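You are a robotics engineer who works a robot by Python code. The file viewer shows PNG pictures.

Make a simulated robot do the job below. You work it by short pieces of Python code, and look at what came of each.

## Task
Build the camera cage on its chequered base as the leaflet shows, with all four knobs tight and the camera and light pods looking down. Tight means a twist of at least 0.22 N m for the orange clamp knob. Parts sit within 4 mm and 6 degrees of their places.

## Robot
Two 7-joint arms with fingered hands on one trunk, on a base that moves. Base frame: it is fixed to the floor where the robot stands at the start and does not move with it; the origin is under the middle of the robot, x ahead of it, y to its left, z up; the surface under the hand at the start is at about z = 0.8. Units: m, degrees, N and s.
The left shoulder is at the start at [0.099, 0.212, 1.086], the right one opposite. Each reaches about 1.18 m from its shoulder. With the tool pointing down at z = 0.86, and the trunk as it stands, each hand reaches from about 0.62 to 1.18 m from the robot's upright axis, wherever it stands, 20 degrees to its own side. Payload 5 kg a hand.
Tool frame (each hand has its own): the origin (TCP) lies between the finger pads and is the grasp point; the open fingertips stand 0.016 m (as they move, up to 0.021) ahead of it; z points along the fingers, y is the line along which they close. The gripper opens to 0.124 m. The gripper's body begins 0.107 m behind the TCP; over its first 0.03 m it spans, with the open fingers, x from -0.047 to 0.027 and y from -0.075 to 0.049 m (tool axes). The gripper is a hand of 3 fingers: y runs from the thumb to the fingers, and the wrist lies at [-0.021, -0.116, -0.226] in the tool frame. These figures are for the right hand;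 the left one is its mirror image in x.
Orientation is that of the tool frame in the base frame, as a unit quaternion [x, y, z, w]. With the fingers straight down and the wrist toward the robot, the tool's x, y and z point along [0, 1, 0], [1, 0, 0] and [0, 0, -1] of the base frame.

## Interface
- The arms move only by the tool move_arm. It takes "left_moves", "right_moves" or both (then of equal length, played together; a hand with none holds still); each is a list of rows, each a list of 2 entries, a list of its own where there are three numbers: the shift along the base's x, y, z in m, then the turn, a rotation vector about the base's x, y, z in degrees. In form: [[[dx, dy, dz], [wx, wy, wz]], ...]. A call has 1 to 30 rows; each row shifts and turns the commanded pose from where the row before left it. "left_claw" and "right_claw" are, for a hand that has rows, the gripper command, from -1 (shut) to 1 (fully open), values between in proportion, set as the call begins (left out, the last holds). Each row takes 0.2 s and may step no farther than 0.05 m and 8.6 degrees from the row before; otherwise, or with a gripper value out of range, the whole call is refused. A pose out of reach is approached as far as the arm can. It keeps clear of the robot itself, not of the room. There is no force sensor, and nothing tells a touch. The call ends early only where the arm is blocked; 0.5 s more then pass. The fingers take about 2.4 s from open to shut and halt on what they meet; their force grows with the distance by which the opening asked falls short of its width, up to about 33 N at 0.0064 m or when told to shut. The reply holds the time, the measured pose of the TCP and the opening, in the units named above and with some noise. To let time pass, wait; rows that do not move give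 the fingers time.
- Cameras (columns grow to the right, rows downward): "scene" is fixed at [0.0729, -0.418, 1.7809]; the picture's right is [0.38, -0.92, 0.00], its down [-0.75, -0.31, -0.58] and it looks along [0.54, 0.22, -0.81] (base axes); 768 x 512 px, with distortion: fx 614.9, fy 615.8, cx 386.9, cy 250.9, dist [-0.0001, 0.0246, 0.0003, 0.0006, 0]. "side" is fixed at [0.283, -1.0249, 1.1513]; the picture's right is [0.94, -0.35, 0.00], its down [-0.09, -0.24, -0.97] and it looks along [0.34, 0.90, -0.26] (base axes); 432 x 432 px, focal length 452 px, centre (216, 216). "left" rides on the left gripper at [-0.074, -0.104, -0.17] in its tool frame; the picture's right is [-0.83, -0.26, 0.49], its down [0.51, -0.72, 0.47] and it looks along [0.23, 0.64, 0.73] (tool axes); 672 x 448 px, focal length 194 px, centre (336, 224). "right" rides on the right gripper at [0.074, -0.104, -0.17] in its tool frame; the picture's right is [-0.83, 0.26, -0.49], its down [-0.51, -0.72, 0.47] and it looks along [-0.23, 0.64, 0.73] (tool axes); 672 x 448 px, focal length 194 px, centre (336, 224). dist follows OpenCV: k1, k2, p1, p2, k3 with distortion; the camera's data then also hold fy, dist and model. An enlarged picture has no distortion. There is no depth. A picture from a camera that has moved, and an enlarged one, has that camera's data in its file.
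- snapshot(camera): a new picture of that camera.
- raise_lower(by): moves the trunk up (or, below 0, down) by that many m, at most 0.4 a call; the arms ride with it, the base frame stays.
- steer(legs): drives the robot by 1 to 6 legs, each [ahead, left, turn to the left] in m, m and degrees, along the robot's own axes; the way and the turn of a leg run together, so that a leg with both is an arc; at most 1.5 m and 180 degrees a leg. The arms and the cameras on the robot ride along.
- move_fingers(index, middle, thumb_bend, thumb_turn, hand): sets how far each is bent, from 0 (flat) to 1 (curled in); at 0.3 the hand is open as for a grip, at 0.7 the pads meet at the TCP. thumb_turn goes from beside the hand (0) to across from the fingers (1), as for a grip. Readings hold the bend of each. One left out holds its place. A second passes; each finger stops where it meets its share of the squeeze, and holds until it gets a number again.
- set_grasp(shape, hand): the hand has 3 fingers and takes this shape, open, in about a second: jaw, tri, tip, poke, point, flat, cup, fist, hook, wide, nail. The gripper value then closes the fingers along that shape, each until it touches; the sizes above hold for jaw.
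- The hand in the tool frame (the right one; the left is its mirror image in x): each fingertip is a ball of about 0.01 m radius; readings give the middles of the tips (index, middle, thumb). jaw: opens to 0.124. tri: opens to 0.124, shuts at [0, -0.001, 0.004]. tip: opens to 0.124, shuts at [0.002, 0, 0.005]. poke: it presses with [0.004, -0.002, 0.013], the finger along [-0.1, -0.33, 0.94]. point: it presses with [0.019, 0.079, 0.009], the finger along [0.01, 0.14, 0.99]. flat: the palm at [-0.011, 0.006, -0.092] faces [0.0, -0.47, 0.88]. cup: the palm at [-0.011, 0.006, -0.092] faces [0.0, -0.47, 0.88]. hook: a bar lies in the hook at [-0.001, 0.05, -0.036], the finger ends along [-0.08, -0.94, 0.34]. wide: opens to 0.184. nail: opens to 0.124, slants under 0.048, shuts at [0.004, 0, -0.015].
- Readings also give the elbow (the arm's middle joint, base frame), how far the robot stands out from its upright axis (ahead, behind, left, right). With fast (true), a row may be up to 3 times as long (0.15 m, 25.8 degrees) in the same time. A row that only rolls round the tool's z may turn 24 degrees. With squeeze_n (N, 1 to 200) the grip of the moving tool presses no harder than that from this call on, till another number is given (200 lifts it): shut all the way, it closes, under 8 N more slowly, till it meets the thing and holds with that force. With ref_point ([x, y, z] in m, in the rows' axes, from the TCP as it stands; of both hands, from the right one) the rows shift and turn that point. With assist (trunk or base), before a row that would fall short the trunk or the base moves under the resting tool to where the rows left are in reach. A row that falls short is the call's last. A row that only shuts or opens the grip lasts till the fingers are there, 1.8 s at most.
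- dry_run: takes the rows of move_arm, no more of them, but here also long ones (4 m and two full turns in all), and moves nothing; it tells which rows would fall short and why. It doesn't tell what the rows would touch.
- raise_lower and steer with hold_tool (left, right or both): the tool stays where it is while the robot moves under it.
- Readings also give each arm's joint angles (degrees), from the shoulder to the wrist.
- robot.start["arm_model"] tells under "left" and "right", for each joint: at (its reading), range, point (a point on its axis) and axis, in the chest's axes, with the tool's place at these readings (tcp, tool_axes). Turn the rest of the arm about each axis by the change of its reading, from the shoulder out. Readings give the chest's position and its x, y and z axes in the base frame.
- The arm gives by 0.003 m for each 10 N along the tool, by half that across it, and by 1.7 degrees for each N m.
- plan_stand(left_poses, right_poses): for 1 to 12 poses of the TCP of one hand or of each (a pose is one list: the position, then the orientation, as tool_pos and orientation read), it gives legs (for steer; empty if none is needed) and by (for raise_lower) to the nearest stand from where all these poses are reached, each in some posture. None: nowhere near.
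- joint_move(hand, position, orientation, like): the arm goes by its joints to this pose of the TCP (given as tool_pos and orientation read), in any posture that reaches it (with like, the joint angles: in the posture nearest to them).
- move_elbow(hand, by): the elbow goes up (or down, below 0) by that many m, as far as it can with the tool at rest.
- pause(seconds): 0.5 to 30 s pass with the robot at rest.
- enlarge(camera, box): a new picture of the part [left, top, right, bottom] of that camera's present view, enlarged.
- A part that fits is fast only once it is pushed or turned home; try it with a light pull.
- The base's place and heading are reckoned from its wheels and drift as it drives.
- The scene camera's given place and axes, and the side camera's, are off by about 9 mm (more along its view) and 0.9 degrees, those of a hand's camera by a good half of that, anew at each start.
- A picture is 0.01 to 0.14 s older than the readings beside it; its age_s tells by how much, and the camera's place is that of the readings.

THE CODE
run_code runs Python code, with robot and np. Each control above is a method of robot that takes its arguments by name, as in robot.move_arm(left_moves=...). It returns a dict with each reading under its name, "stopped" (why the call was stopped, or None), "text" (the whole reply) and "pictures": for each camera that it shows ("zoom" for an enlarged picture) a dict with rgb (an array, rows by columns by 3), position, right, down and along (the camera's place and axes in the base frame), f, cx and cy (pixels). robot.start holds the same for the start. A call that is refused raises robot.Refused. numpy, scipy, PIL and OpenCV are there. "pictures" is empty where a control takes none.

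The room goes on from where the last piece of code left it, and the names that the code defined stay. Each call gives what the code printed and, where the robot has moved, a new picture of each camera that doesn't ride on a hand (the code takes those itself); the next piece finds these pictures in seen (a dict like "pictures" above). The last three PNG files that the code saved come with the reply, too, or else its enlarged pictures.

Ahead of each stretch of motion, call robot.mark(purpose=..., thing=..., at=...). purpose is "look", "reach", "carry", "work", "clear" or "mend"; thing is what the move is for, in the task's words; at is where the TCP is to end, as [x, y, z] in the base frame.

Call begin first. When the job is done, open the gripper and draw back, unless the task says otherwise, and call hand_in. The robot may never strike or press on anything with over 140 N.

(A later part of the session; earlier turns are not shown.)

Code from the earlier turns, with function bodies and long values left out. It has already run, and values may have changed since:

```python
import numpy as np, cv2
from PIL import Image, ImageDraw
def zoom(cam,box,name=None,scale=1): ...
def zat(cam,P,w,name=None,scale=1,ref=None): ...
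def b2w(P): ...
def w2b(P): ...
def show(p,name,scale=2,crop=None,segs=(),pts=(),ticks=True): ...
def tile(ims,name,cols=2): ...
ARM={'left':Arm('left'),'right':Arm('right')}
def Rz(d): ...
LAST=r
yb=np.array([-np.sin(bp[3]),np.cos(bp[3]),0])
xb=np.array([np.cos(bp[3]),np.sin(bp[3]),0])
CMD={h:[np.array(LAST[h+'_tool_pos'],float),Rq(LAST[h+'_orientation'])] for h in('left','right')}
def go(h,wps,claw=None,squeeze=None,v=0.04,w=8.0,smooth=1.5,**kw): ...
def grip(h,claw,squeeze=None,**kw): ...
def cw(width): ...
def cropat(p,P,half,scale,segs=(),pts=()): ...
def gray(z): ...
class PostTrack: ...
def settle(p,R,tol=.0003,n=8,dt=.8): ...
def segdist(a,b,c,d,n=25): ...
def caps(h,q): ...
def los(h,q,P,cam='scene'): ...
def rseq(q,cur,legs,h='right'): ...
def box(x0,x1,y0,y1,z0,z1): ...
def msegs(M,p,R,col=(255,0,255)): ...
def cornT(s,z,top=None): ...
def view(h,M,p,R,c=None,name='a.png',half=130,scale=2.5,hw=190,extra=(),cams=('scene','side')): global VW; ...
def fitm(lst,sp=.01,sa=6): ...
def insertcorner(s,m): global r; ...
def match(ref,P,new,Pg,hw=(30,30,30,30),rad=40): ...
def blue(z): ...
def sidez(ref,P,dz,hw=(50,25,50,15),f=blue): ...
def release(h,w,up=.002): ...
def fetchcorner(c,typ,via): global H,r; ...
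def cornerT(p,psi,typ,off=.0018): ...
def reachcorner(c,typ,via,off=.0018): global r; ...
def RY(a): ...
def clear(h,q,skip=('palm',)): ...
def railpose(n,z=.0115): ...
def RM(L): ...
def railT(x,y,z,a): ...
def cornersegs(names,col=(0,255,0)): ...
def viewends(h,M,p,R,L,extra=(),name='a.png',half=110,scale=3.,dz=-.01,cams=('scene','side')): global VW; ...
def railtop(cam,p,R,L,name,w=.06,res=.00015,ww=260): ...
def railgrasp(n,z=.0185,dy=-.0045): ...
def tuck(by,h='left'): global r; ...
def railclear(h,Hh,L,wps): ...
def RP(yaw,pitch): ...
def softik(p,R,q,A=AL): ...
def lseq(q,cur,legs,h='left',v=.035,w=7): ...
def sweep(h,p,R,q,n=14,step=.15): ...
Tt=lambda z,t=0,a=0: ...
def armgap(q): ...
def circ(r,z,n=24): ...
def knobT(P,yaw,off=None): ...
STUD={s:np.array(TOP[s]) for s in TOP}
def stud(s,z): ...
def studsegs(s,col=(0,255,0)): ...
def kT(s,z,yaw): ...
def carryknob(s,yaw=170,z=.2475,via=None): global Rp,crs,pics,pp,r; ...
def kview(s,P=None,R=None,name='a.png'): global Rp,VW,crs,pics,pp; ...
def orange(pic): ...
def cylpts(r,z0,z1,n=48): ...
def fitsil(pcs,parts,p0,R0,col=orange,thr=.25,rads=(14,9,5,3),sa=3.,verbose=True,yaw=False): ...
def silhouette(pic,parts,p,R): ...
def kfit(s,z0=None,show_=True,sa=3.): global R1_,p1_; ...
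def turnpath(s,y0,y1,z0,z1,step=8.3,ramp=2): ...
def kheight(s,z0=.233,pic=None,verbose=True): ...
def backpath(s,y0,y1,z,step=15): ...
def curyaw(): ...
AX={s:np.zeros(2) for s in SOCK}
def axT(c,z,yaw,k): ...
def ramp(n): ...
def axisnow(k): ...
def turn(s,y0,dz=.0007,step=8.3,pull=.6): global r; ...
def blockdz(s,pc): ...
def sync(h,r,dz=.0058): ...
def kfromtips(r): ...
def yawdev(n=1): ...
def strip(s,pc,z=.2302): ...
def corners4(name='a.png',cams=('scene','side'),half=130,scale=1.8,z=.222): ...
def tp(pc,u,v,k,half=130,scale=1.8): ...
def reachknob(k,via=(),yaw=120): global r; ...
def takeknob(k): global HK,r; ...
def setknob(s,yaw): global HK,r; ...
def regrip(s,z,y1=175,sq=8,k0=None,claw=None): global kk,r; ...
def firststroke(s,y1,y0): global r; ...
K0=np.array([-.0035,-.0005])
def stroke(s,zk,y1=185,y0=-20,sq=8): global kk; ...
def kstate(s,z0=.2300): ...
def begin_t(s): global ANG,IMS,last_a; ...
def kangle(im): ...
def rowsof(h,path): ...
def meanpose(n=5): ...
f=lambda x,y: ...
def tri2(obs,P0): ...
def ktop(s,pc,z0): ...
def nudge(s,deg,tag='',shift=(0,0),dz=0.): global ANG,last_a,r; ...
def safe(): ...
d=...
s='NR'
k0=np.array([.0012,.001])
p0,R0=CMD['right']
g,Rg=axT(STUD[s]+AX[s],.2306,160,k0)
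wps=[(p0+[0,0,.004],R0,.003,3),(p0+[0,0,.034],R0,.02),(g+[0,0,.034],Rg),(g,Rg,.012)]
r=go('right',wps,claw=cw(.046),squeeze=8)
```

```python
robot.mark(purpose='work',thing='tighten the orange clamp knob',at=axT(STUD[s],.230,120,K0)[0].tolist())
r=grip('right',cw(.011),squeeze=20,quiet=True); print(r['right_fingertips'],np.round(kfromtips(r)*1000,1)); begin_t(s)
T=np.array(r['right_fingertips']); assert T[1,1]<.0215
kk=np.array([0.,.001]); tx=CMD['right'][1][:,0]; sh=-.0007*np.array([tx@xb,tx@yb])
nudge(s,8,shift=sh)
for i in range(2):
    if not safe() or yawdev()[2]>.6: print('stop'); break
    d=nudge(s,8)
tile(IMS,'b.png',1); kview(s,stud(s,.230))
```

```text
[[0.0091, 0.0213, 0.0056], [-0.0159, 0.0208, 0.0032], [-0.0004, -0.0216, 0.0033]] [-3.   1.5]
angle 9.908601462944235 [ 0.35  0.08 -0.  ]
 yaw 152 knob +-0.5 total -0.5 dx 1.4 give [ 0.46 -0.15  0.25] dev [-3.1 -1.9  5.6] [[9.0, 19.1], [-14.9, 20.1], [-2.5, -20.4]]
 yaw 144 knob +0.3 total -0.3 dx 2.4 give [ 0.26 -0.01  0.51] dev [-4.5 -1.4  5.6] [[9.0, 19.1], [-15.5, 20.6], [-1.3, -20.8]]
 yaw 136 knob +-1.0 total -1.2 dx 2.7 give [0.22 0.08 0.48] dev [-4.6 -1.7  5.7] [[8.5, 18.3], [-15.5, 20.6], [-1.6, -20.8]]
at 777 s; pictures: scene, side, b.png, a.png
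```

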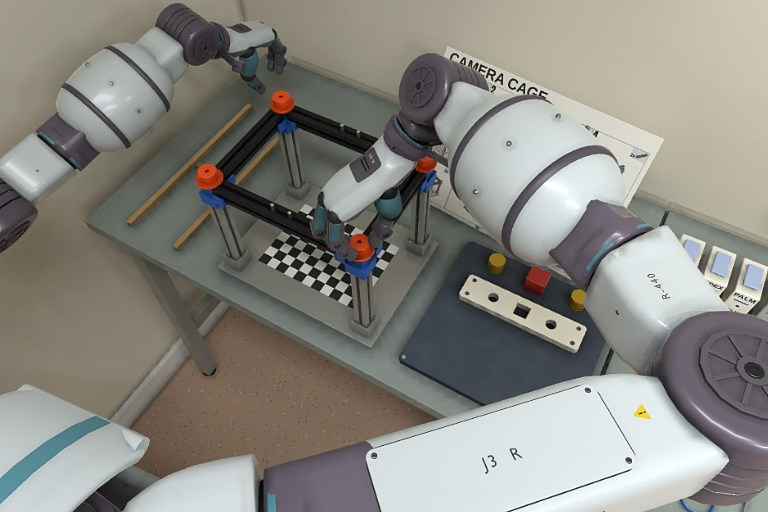

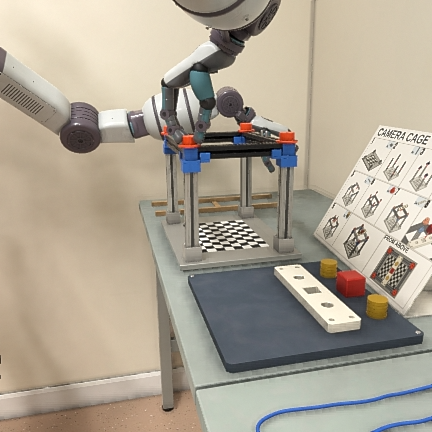

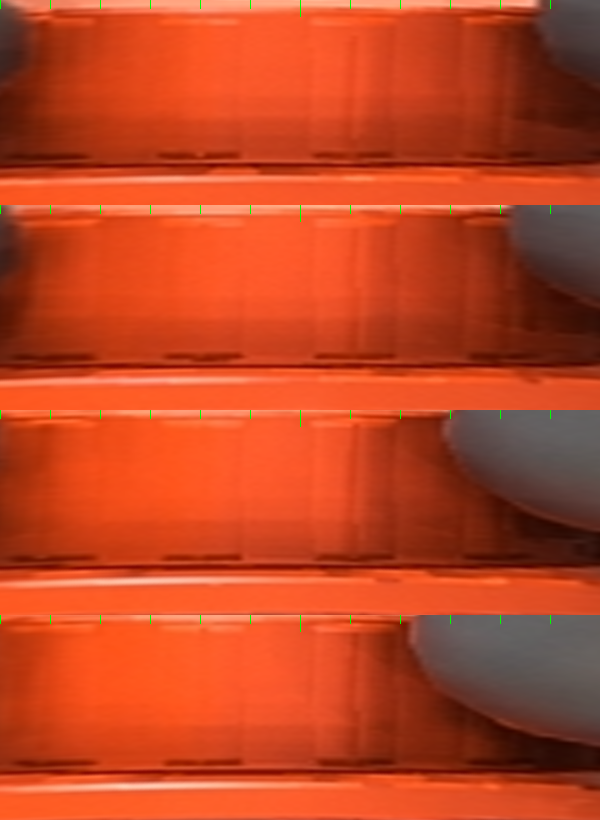

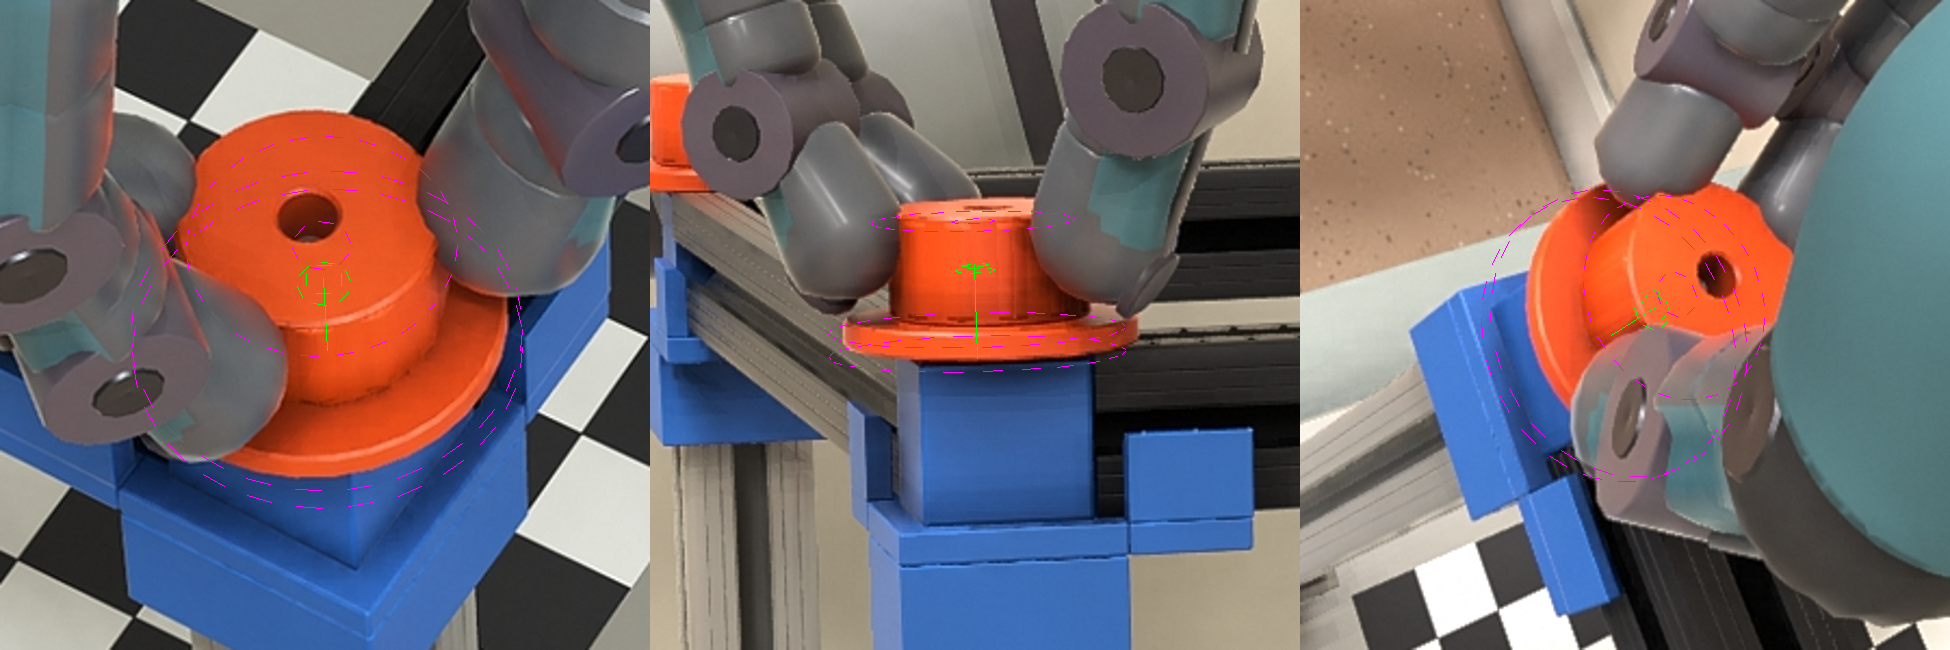

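```python
nudge(s,3,shift=(-.0015,-.0025))
assert safe()
r=grip('right',cw(.011),squeeze=28,quiet=True); print(r['right_fingertips'])
if safe(): d=nudge(s,8,shift=(-.0007,-.0007))
tile(IMS[3:],'b.png',1); kview(s,stud(s,.230))
```

```text
yaw 133 knob +-2.5 total -3.7 dx 3.7 give [ 0.32 -0.26  0.33] dev [-2.1 -2.5  6.2] [[9.3, 16.3], [-15.3, 20.9], [4.1, -18.1]]
Traceback (most recent call last):
  File "code225", line 2, in <module>
    assert safe()
           ~~~~^^
AssertionError
at 778 s; pictures: scene, side, 1531_zoom.png
```

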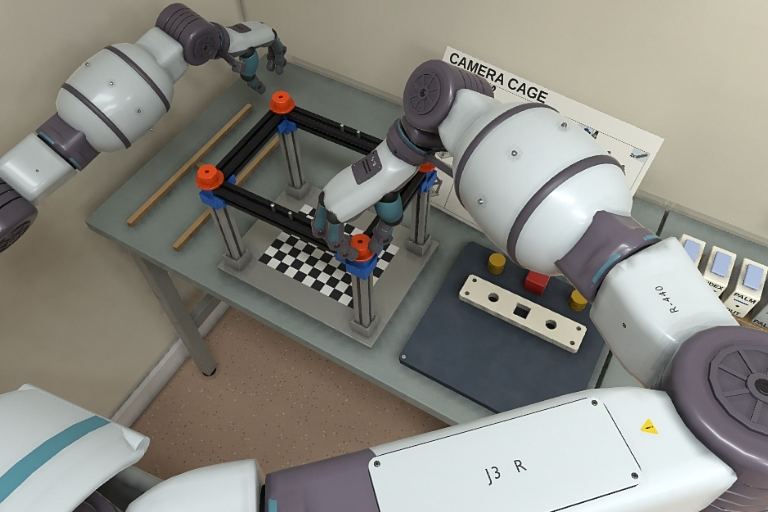

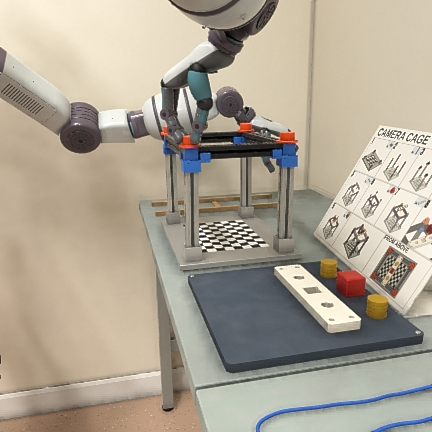

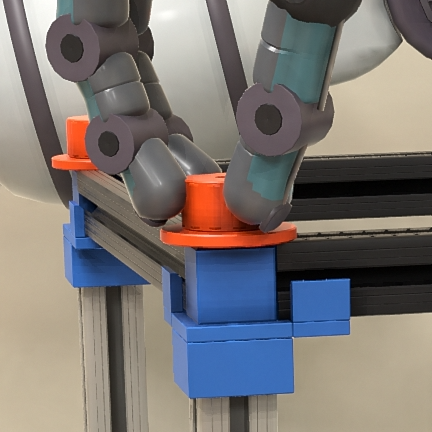

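```python
robot.mark(purpose='mend',thing='grip the orange clamp knob anew, thumb centred',at=axT(STUD[s],.231,155,K0)[0].tolist())
y0=curyaw(); k0=np.array([.0040,.001]); g,Rg=axT(STUD[s]+AX[s],.2312,156,k0); p0,R0=CMD['right']
r=go('right',[(p0+[0,0,.0005],R0,.003,2),(g,Rg,.004)],claw=cw(.040),squeeze=8,smooth=1); sync('right',r)
r=grip('right',cw(.011),squeeze=20,quiet=True); print(r['right_fingertips'],np.round(kfromtips(r)*1000,1)); begin_t(s); kview(s,stud(s,.230))
```

```text
right t 780.7 stop None pos_b [-0.1007 -0.1374  0.2552] dev [-4.2 -0.9  6.6] [ 0.5 -0.1  0.2] w 0.0419 q [103.2, 51.2, -93.3, 104.9, 124.6, -89.3, -97.2] elb_b [-0.228 -0.532  0.514]
[[0.0081, 0.0233, 0.0043], [-0.016, 0.0171, 0.0021], [0.0, -0.0201, 0.002]] [0.5 2.2]
angle 11.094274397328943 [ 0.31 -0.09 -0.1 ]
at 782 s; pictures: scene, side, a.png
```

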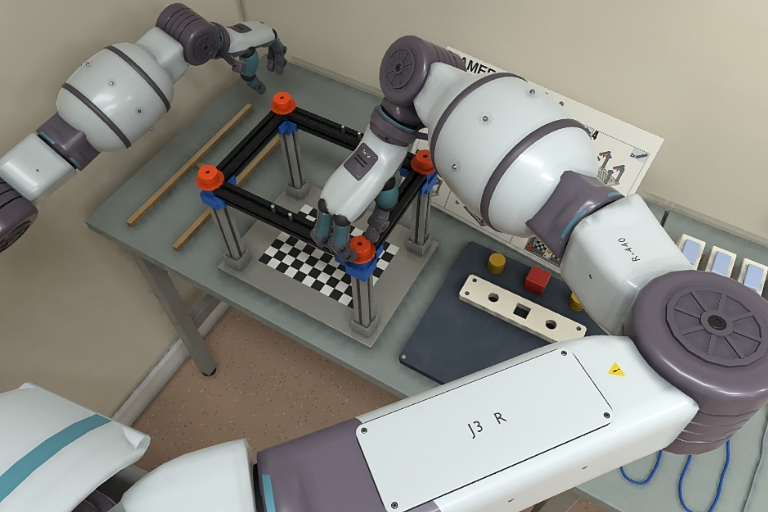

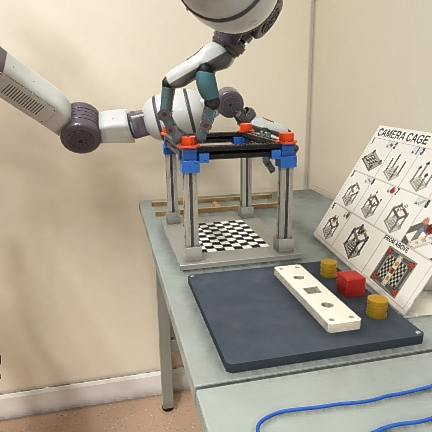

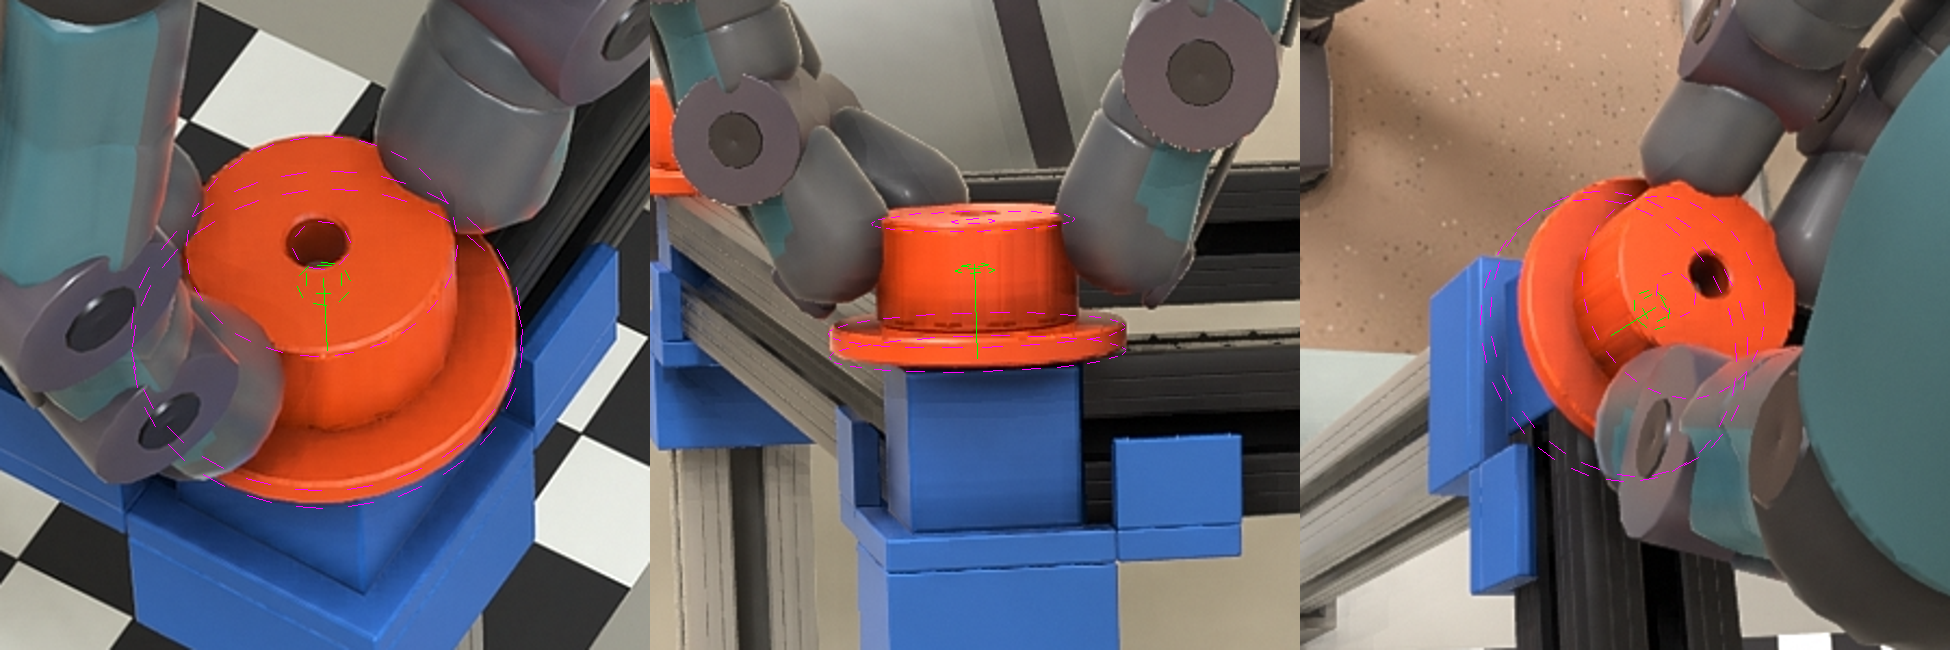

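```python
robot.mark(purpose='work',thing='tighten the orange clamp knob',at=axT(STUD[s],.231,135,K0)[0].tolist())
kk=np.array([.0008,.0015]); nudge(s,8)
r=grip('right',cw(.011),squeeze=28,quiet=True); print(r['right_fingertips'])
for i in range(3):
    if not safe() or yawdev()[2]>.7: print('stop'); break
    d=nudge(s,7)
tile(IMS,'b.png',1); kview(s,stud(s,.230))
```

```text
yaw 148 knob +0.3 total 0.3 dx 0.7 give [0.31 0.15 0.11] dev [-3.6 -0.1  4.6] [[7.7, 22.4], [-15.1, 17.8], [-2.8, -19.5]]
[[0.0085, 0.0225, 0.0048], [-0.0153, 0.0146, 0.0029], [-0.0014, -0.0191, 0.0034]]
 yaw 141 knob +-0.3 total 0.0 dx 0.7 give [ 0.34 -0.23  0.33] dev [-3.6 -0.6  5. ] [[8.6, 20.9], [-14.9, 17.0], [-2.9, -19.8]]
 yaw 134 knob +0.8 total 0.8 dx 1.7 give [ 0.14 -0.07  0.59] dev [-2.7 -3.   5.9] [[8.6, 20.9], [-16.5, 15.5], [-1.6, -19.3]]
 yaw 127 knob +2.3 total 3.0 dx 2.0 give [ 0.14 -0.08  0.55] dev [-4.5 -2.6  4.7] [[8.9, 20.0], [-16.2, 17.7], [-1.6, -19.3]]
at 786 s; pictures: scene, side, b.png, a.png
```

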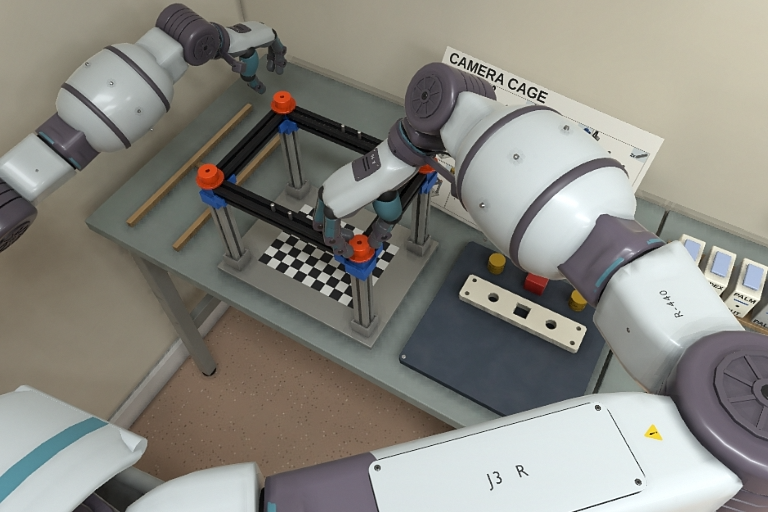

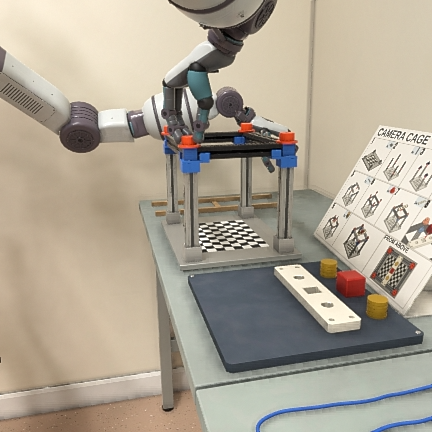

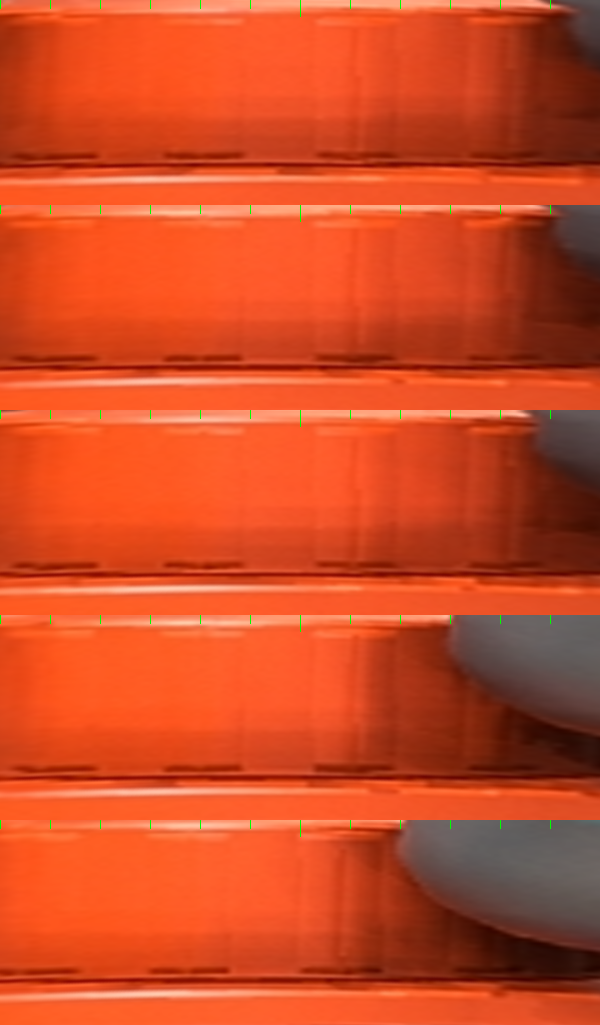

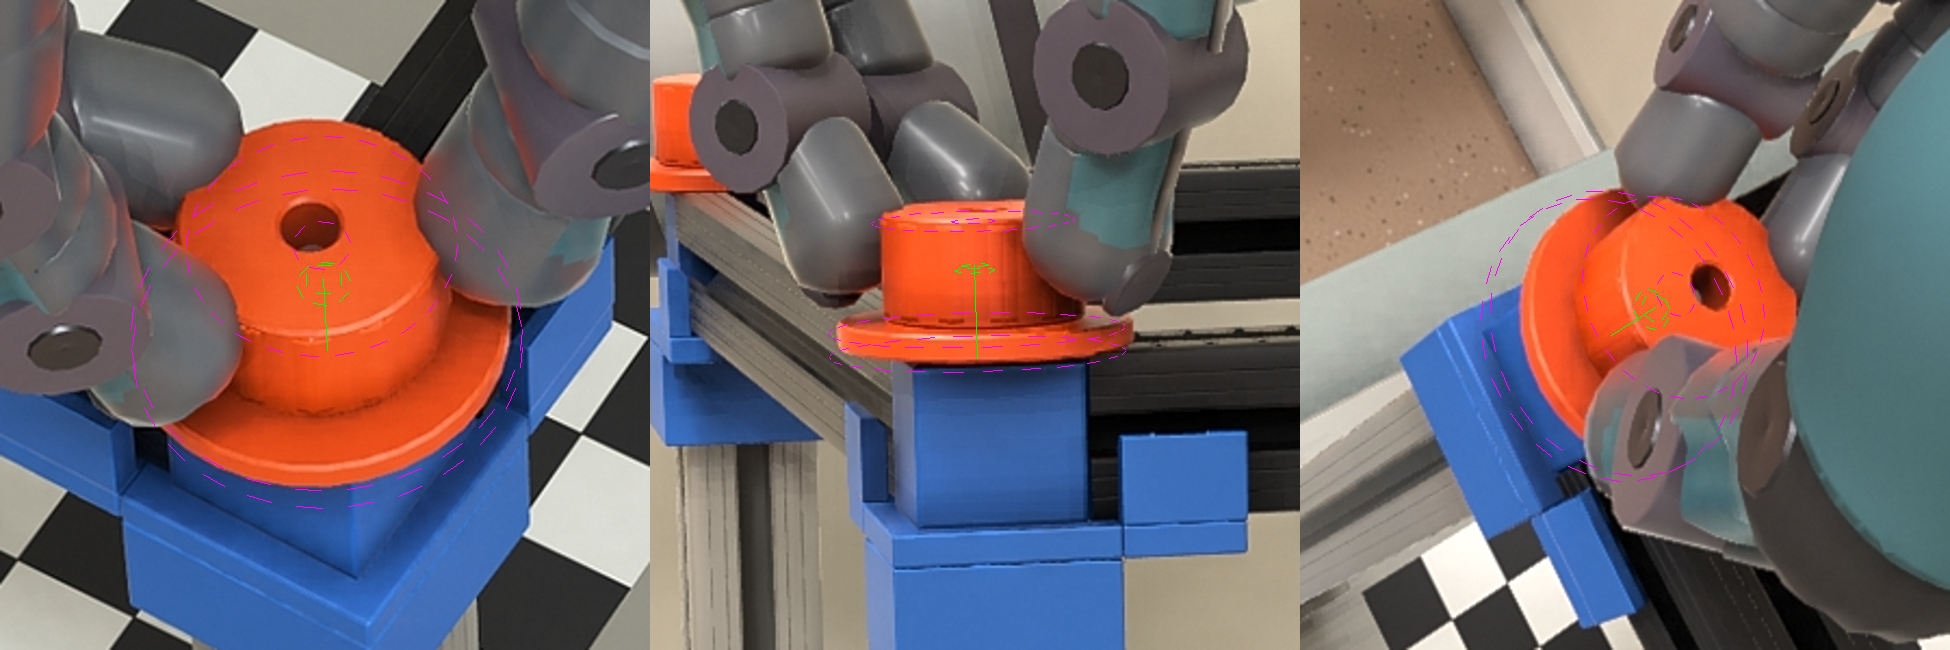

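```python
d=nudge(s,7,shift=(-.0005,-.0008))
tile(IMS[-3:],'b.png',1)
# standing still: look at the leaflet's last steps and at the plate
z1=zoom('side',[310,120,432,242],None); z2=zoom('side',[310,200,432,322],None)
tile([Image.fromarray(z1['rgb']).resize((864,864),Image.BICUBIC),Image.fromarray(z2['rgb']).resize((864,864),Image.BICUBIC)],'a.png',2)
```

```text
yaw 120 knob +5.1 total 8.1 dx 2.0 give [ 0.18 -0.31  0.58] dev [-4.2 -1.8  4.8] [[8.9, 20.0], [-16.2, 17.7], [-1.6, -19.3]]
at 787 s; pictures: scene, side, b.png, a.png
```

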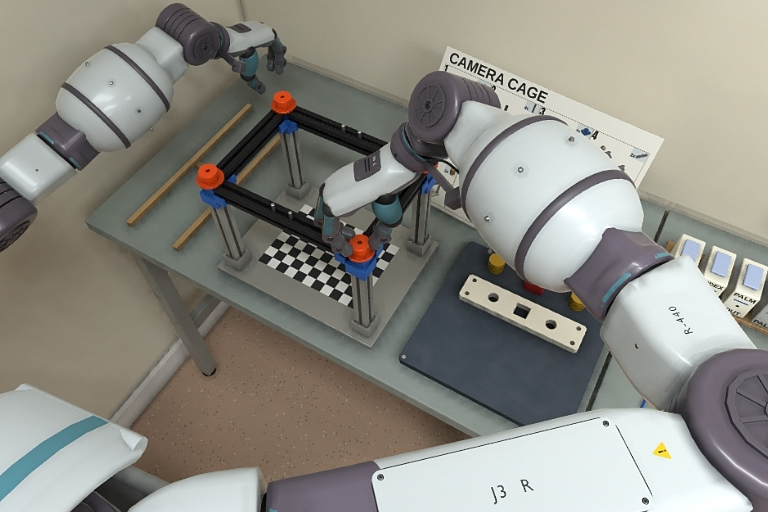

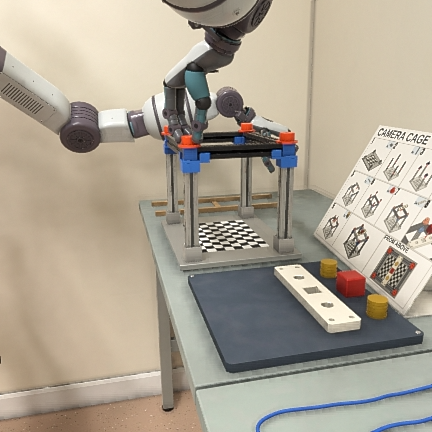

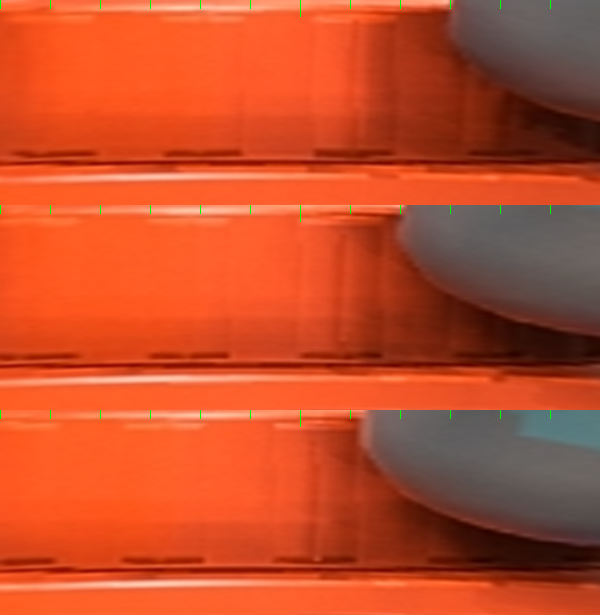

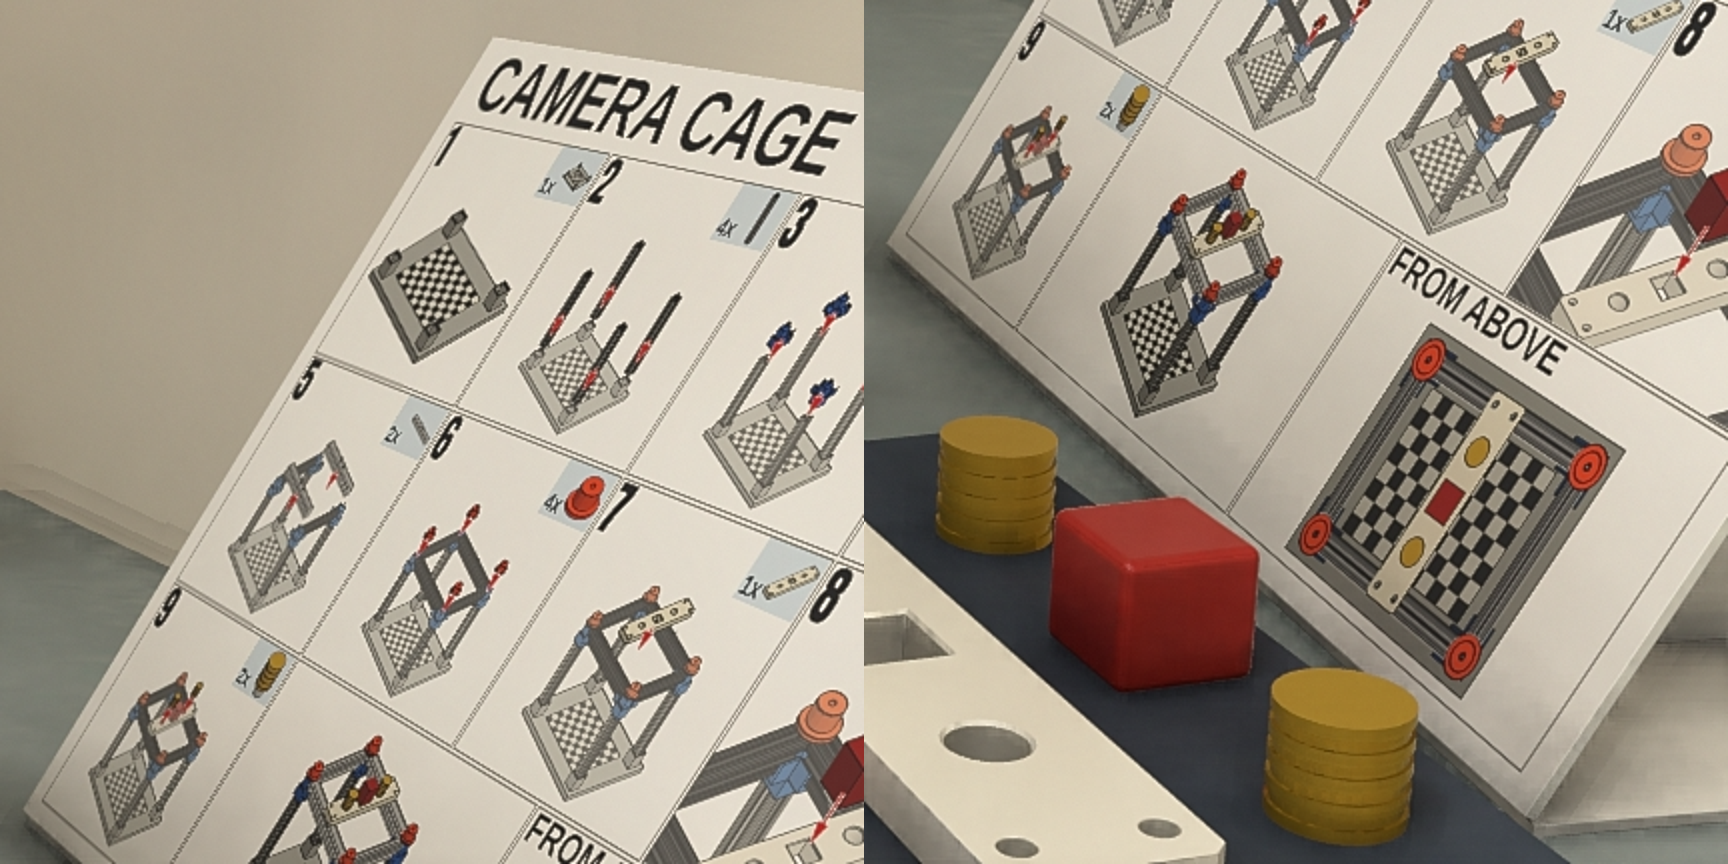

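```python
PC=np.array([.6706,-.4345,.8124]); RPL=Rz(-7.1+90)   # plate frame: x along its length, origin under its middle
def sh(M,dx,dy): return [(a+np.array([dx,dy,0])/1000,b+np.array([dx,dy,0])/1000) for a,b in M]
TH=13.2
PM=box(-112,112,-24,24,0,TH)+sum([sh(circ(4,TH,8),x,y) for x in(-100,100) for y in(-16,16)],[])+sh(circ(9,TH,12),55,0)+sh(circ(9,TH,12),-55,0)+box(-12.5,12.5,-12.5,12.5,TH,TH)[:4]
CM=box(-17.5,17.5,-17.5,17.5,0,32); YM=circ(15,0)+circ(15,26.2)
CC=np.array([.7404,-.4428,.8124]); Y1=np.array([.7499,-.3638,.8124]); Y2=np.array([.7303,-.5226,.8124])
for n,P in(('plate',PC),('cube',CC),('y1',Y1),('y2',Y2)): print(n,np.round(w2b(P),4))
sg=msegs(PM,PC,RPL)+msegs(CM,CC,Rz(-7))+msegs(YM,Y1,np.eye(3))+msegs(YM,Y2,np.eye(3))
a=zat('scene',PC+[.02,0,0],170); b=zat('side',PC+[.03,0,0],130)
show(a,'a.png',2.3,segs=sg); show(b,'b.png',3,segs=sg)
```

```text
plate [ 0.061  -0.3695 -0.0006]
cube [ 0.1313 -0.369  -0.0006]
y1 [ 0.1308 -0.2894 -0.0006]
y2 [ 0.1312 -0.4495 -0.0006]
at 787 s; pictures: a.png, b.png
```

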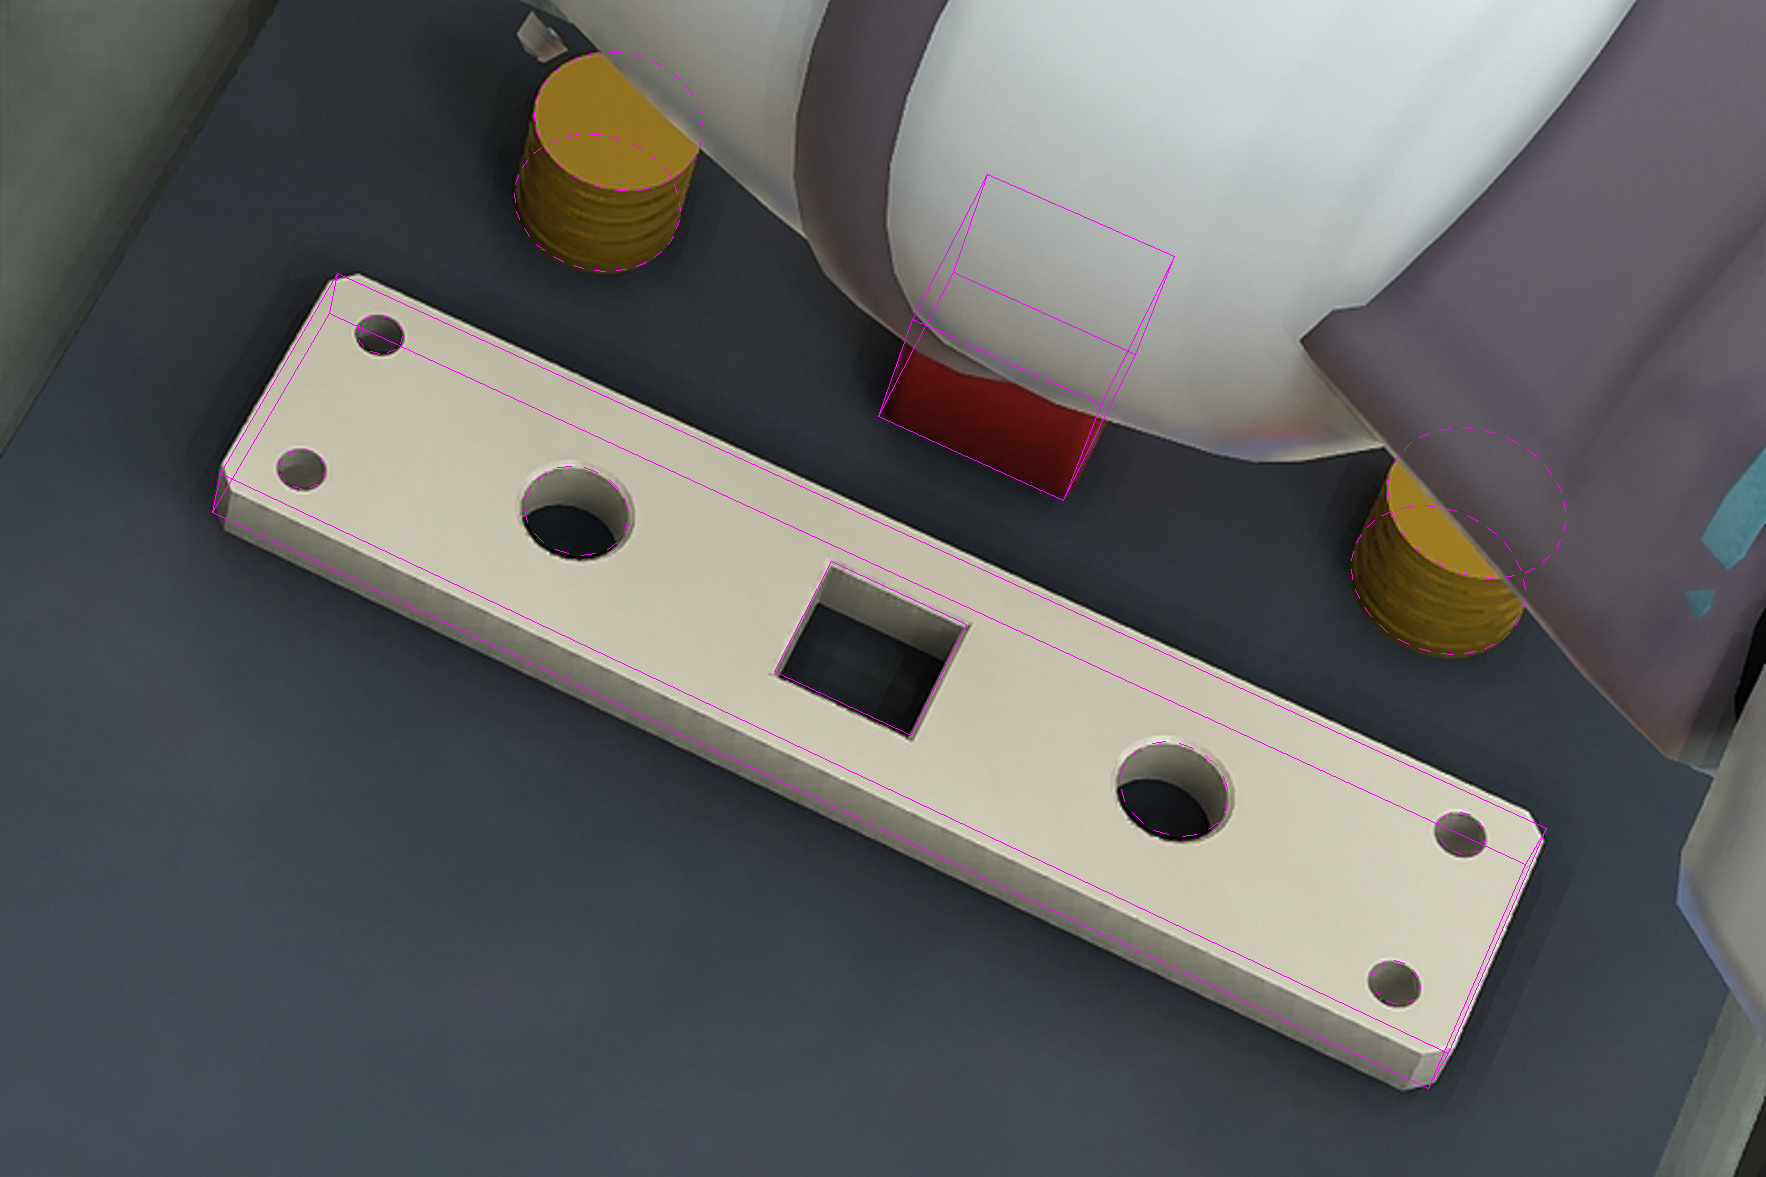

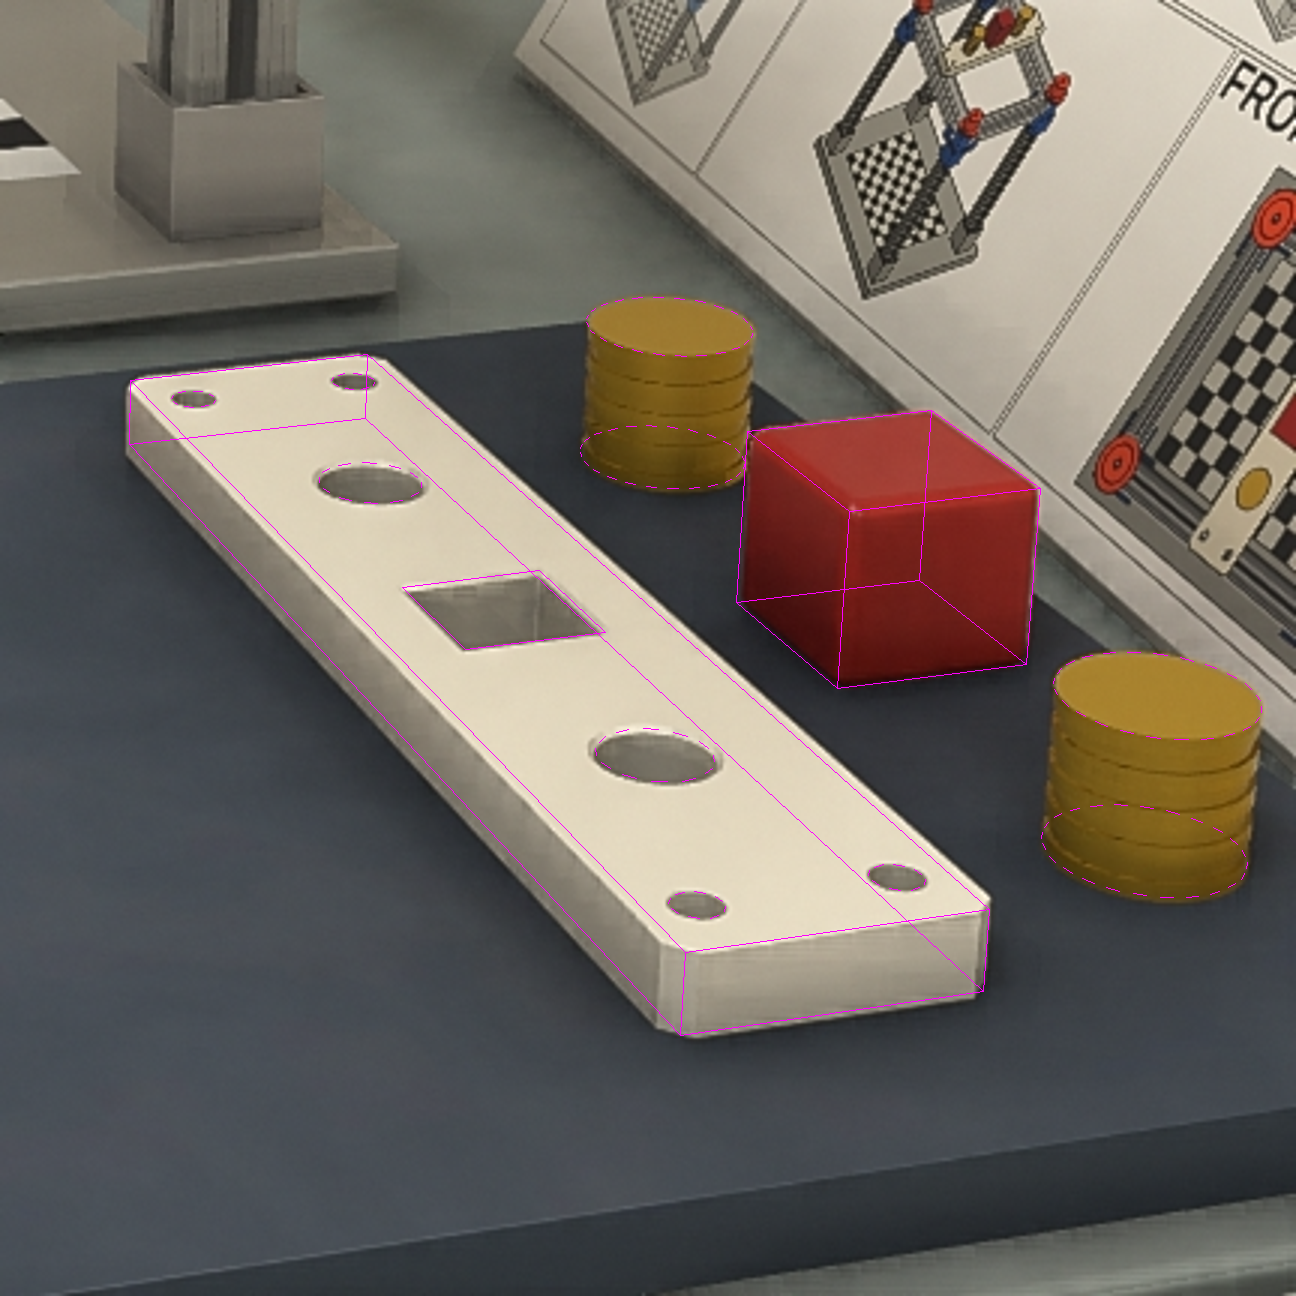

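```python
pt,Rt=CMD['right']; pt=pt+[0,0,.002]
c=pt+Rt@np.array([0,.02,-.02])
a=zat('scene',c,128); b=zat('side',c,72)
ia,ca=cropat(a,c,200,2.2); ib,cb=cropat(b,c,200,2.2); tile([ia,ib],'a.png',2)
print(ARM['right'].__dict__.keys()); print([ (j['range']) for j in robot.start['arm_model']['right']['joints']] if 'joints' in robot.start['arm_model']['right'] else robot.start['arm_model']['right'])
q0=np.radians(LAST['right_joint angles'])
for yo in(-.0388,.0458):
    g=b2w([.061,-.3695+yo,.016]); gT=b2w([-yo,0,.262])
    q=rseq(q0,CMD['right'],[('up',[(CMD['right'][0]+[0,0,.04],None)]),('mid',[(b2w([-.02,-.30,.25]),RY(70))]),('plate',[(g+[0,0,.08],RY(0)),(g,RY(0))]),('lift',[(g+[0,0,.08],RY(0)),(b2w([.0,-.36,.30]),RY(50))]),('place',[(gT+[0,0,.04],RY(90)),(gT,RY(90))])])
    for P in([-.1,0,.24],[.1,0,.24]): print(P,los('right',q,b2w(P)),los('right',q,b2w(P),'side'))
```

```text
dict_keys(['h', 'at', 'lo', 'hi', 'pt', 'ax', 'tcp', 'R0', 'K'])
{'at': [36.17, 87.98, 32.37, 108.86, 86.94, -86.14, 17.82], 'range': [[-66.0, 170.0], [-23.0, 147.0], [-147.0, 147.0], [2.0, 144.0], [-164.0, 164.0], [-115.0, 115.0], [-172.0, 172.0]], 'point': [[0.02, -0.128, 0.0], [0.02, -0.2117, 0.0], [0.023, -0.3552, -0.0041], [0.0431, -0.6905, 0.0198], [0.0961, -0.6816, 0.1553], [0.1981, -0.59, 0.4225], [0.2507, -0.59, 0.4066]], 'axis': [[0.0, -1.0, 0.0], [-0.8072, 0.0, -0.5902], [0.0209, -0.9994, -0.0285], [-0.9304, -0.0299, 0.3654], [0.3396, 0.3051, 0.8897], [0.0882, -0.9521, 0.2929], [0.9572, -0.0004, -0.2895]], 'slides': [False, False, False, False, False, False, False], 'tcp': [0.4246, -0.5687, 0.3088], 'tool_axes': [[0.0004, 1.0, 0.0001], [0.8073, -0.0004, 0.5902], [0.5902, -0.0001, -0.8073]]}
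   up marg 32 err 0.000 [106  60 -93 111 123 -72 -68] elb [ 0.31 -0.61  1.34] los palm 0.052 | palm 0.099
   mid marg 32 err 0.000 [105  77 -97 109 111 -53 -40] elb [ 0.17 -0.67  1.34] los cam 0.036 | palm 0.099
   plate marg 34 err 0.000 [  88   71 -106  100   39  -37   67] elb [ 0.21 -0.65  1.28] los neck -0.007 | palm 0.087
   lift marg 33 err 0.000 [112  82 -98 110 102 -53 -20] elb [ 0.13 -0.68  1.35] los cam 0.017 | palm 0.099
   place marg 34 err 0.000 [105  43 -95  96 112 -54 -38] elb [ 0.41 -0.51  1.34] los cam 0.056 | palm 0.099
[-0.1, 0, 0.24] upper 0.102 palm 0.150
[0.1, 0, 0.24] cam 0.010 palm 0.094
   up marg 32 err 0.000 [106  60 -93 111 123 -72 -68] elb [ 0.31 -0.61  1.34] los palm 0.052 | palm 0.099
   mid marg 32 err 0.000 [105  77 -97 109 111 -53 -40] elb [ 0.17 -0.67  1.34] los cam 0.036 | palm 0.099
   plate marg 32 err 0.000 [  87   66 -104  103   34  -45   75] elb [ 0.25 -0.63  1.26] los neck -0.015 | palm 0.089
   lift marg 31 err 0.000 [112  82 -98 110 102 -53 -20] elb [ 0.13 -0.68  1.35] los cam 0.017 | palm 0.099
   place marg 29 err 0.000 [107  48 -98 110 105 -50 -28] elb [ 0.38 -0.54  1.35] los cam 0.039 | palm 0.099
[-0.1, 0, 0.24] cam 0.069 palm 0.095
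[0.1, 0, 0.24] wrist -0.006 palm 0.145
at 787 s; pictures: a.png
```

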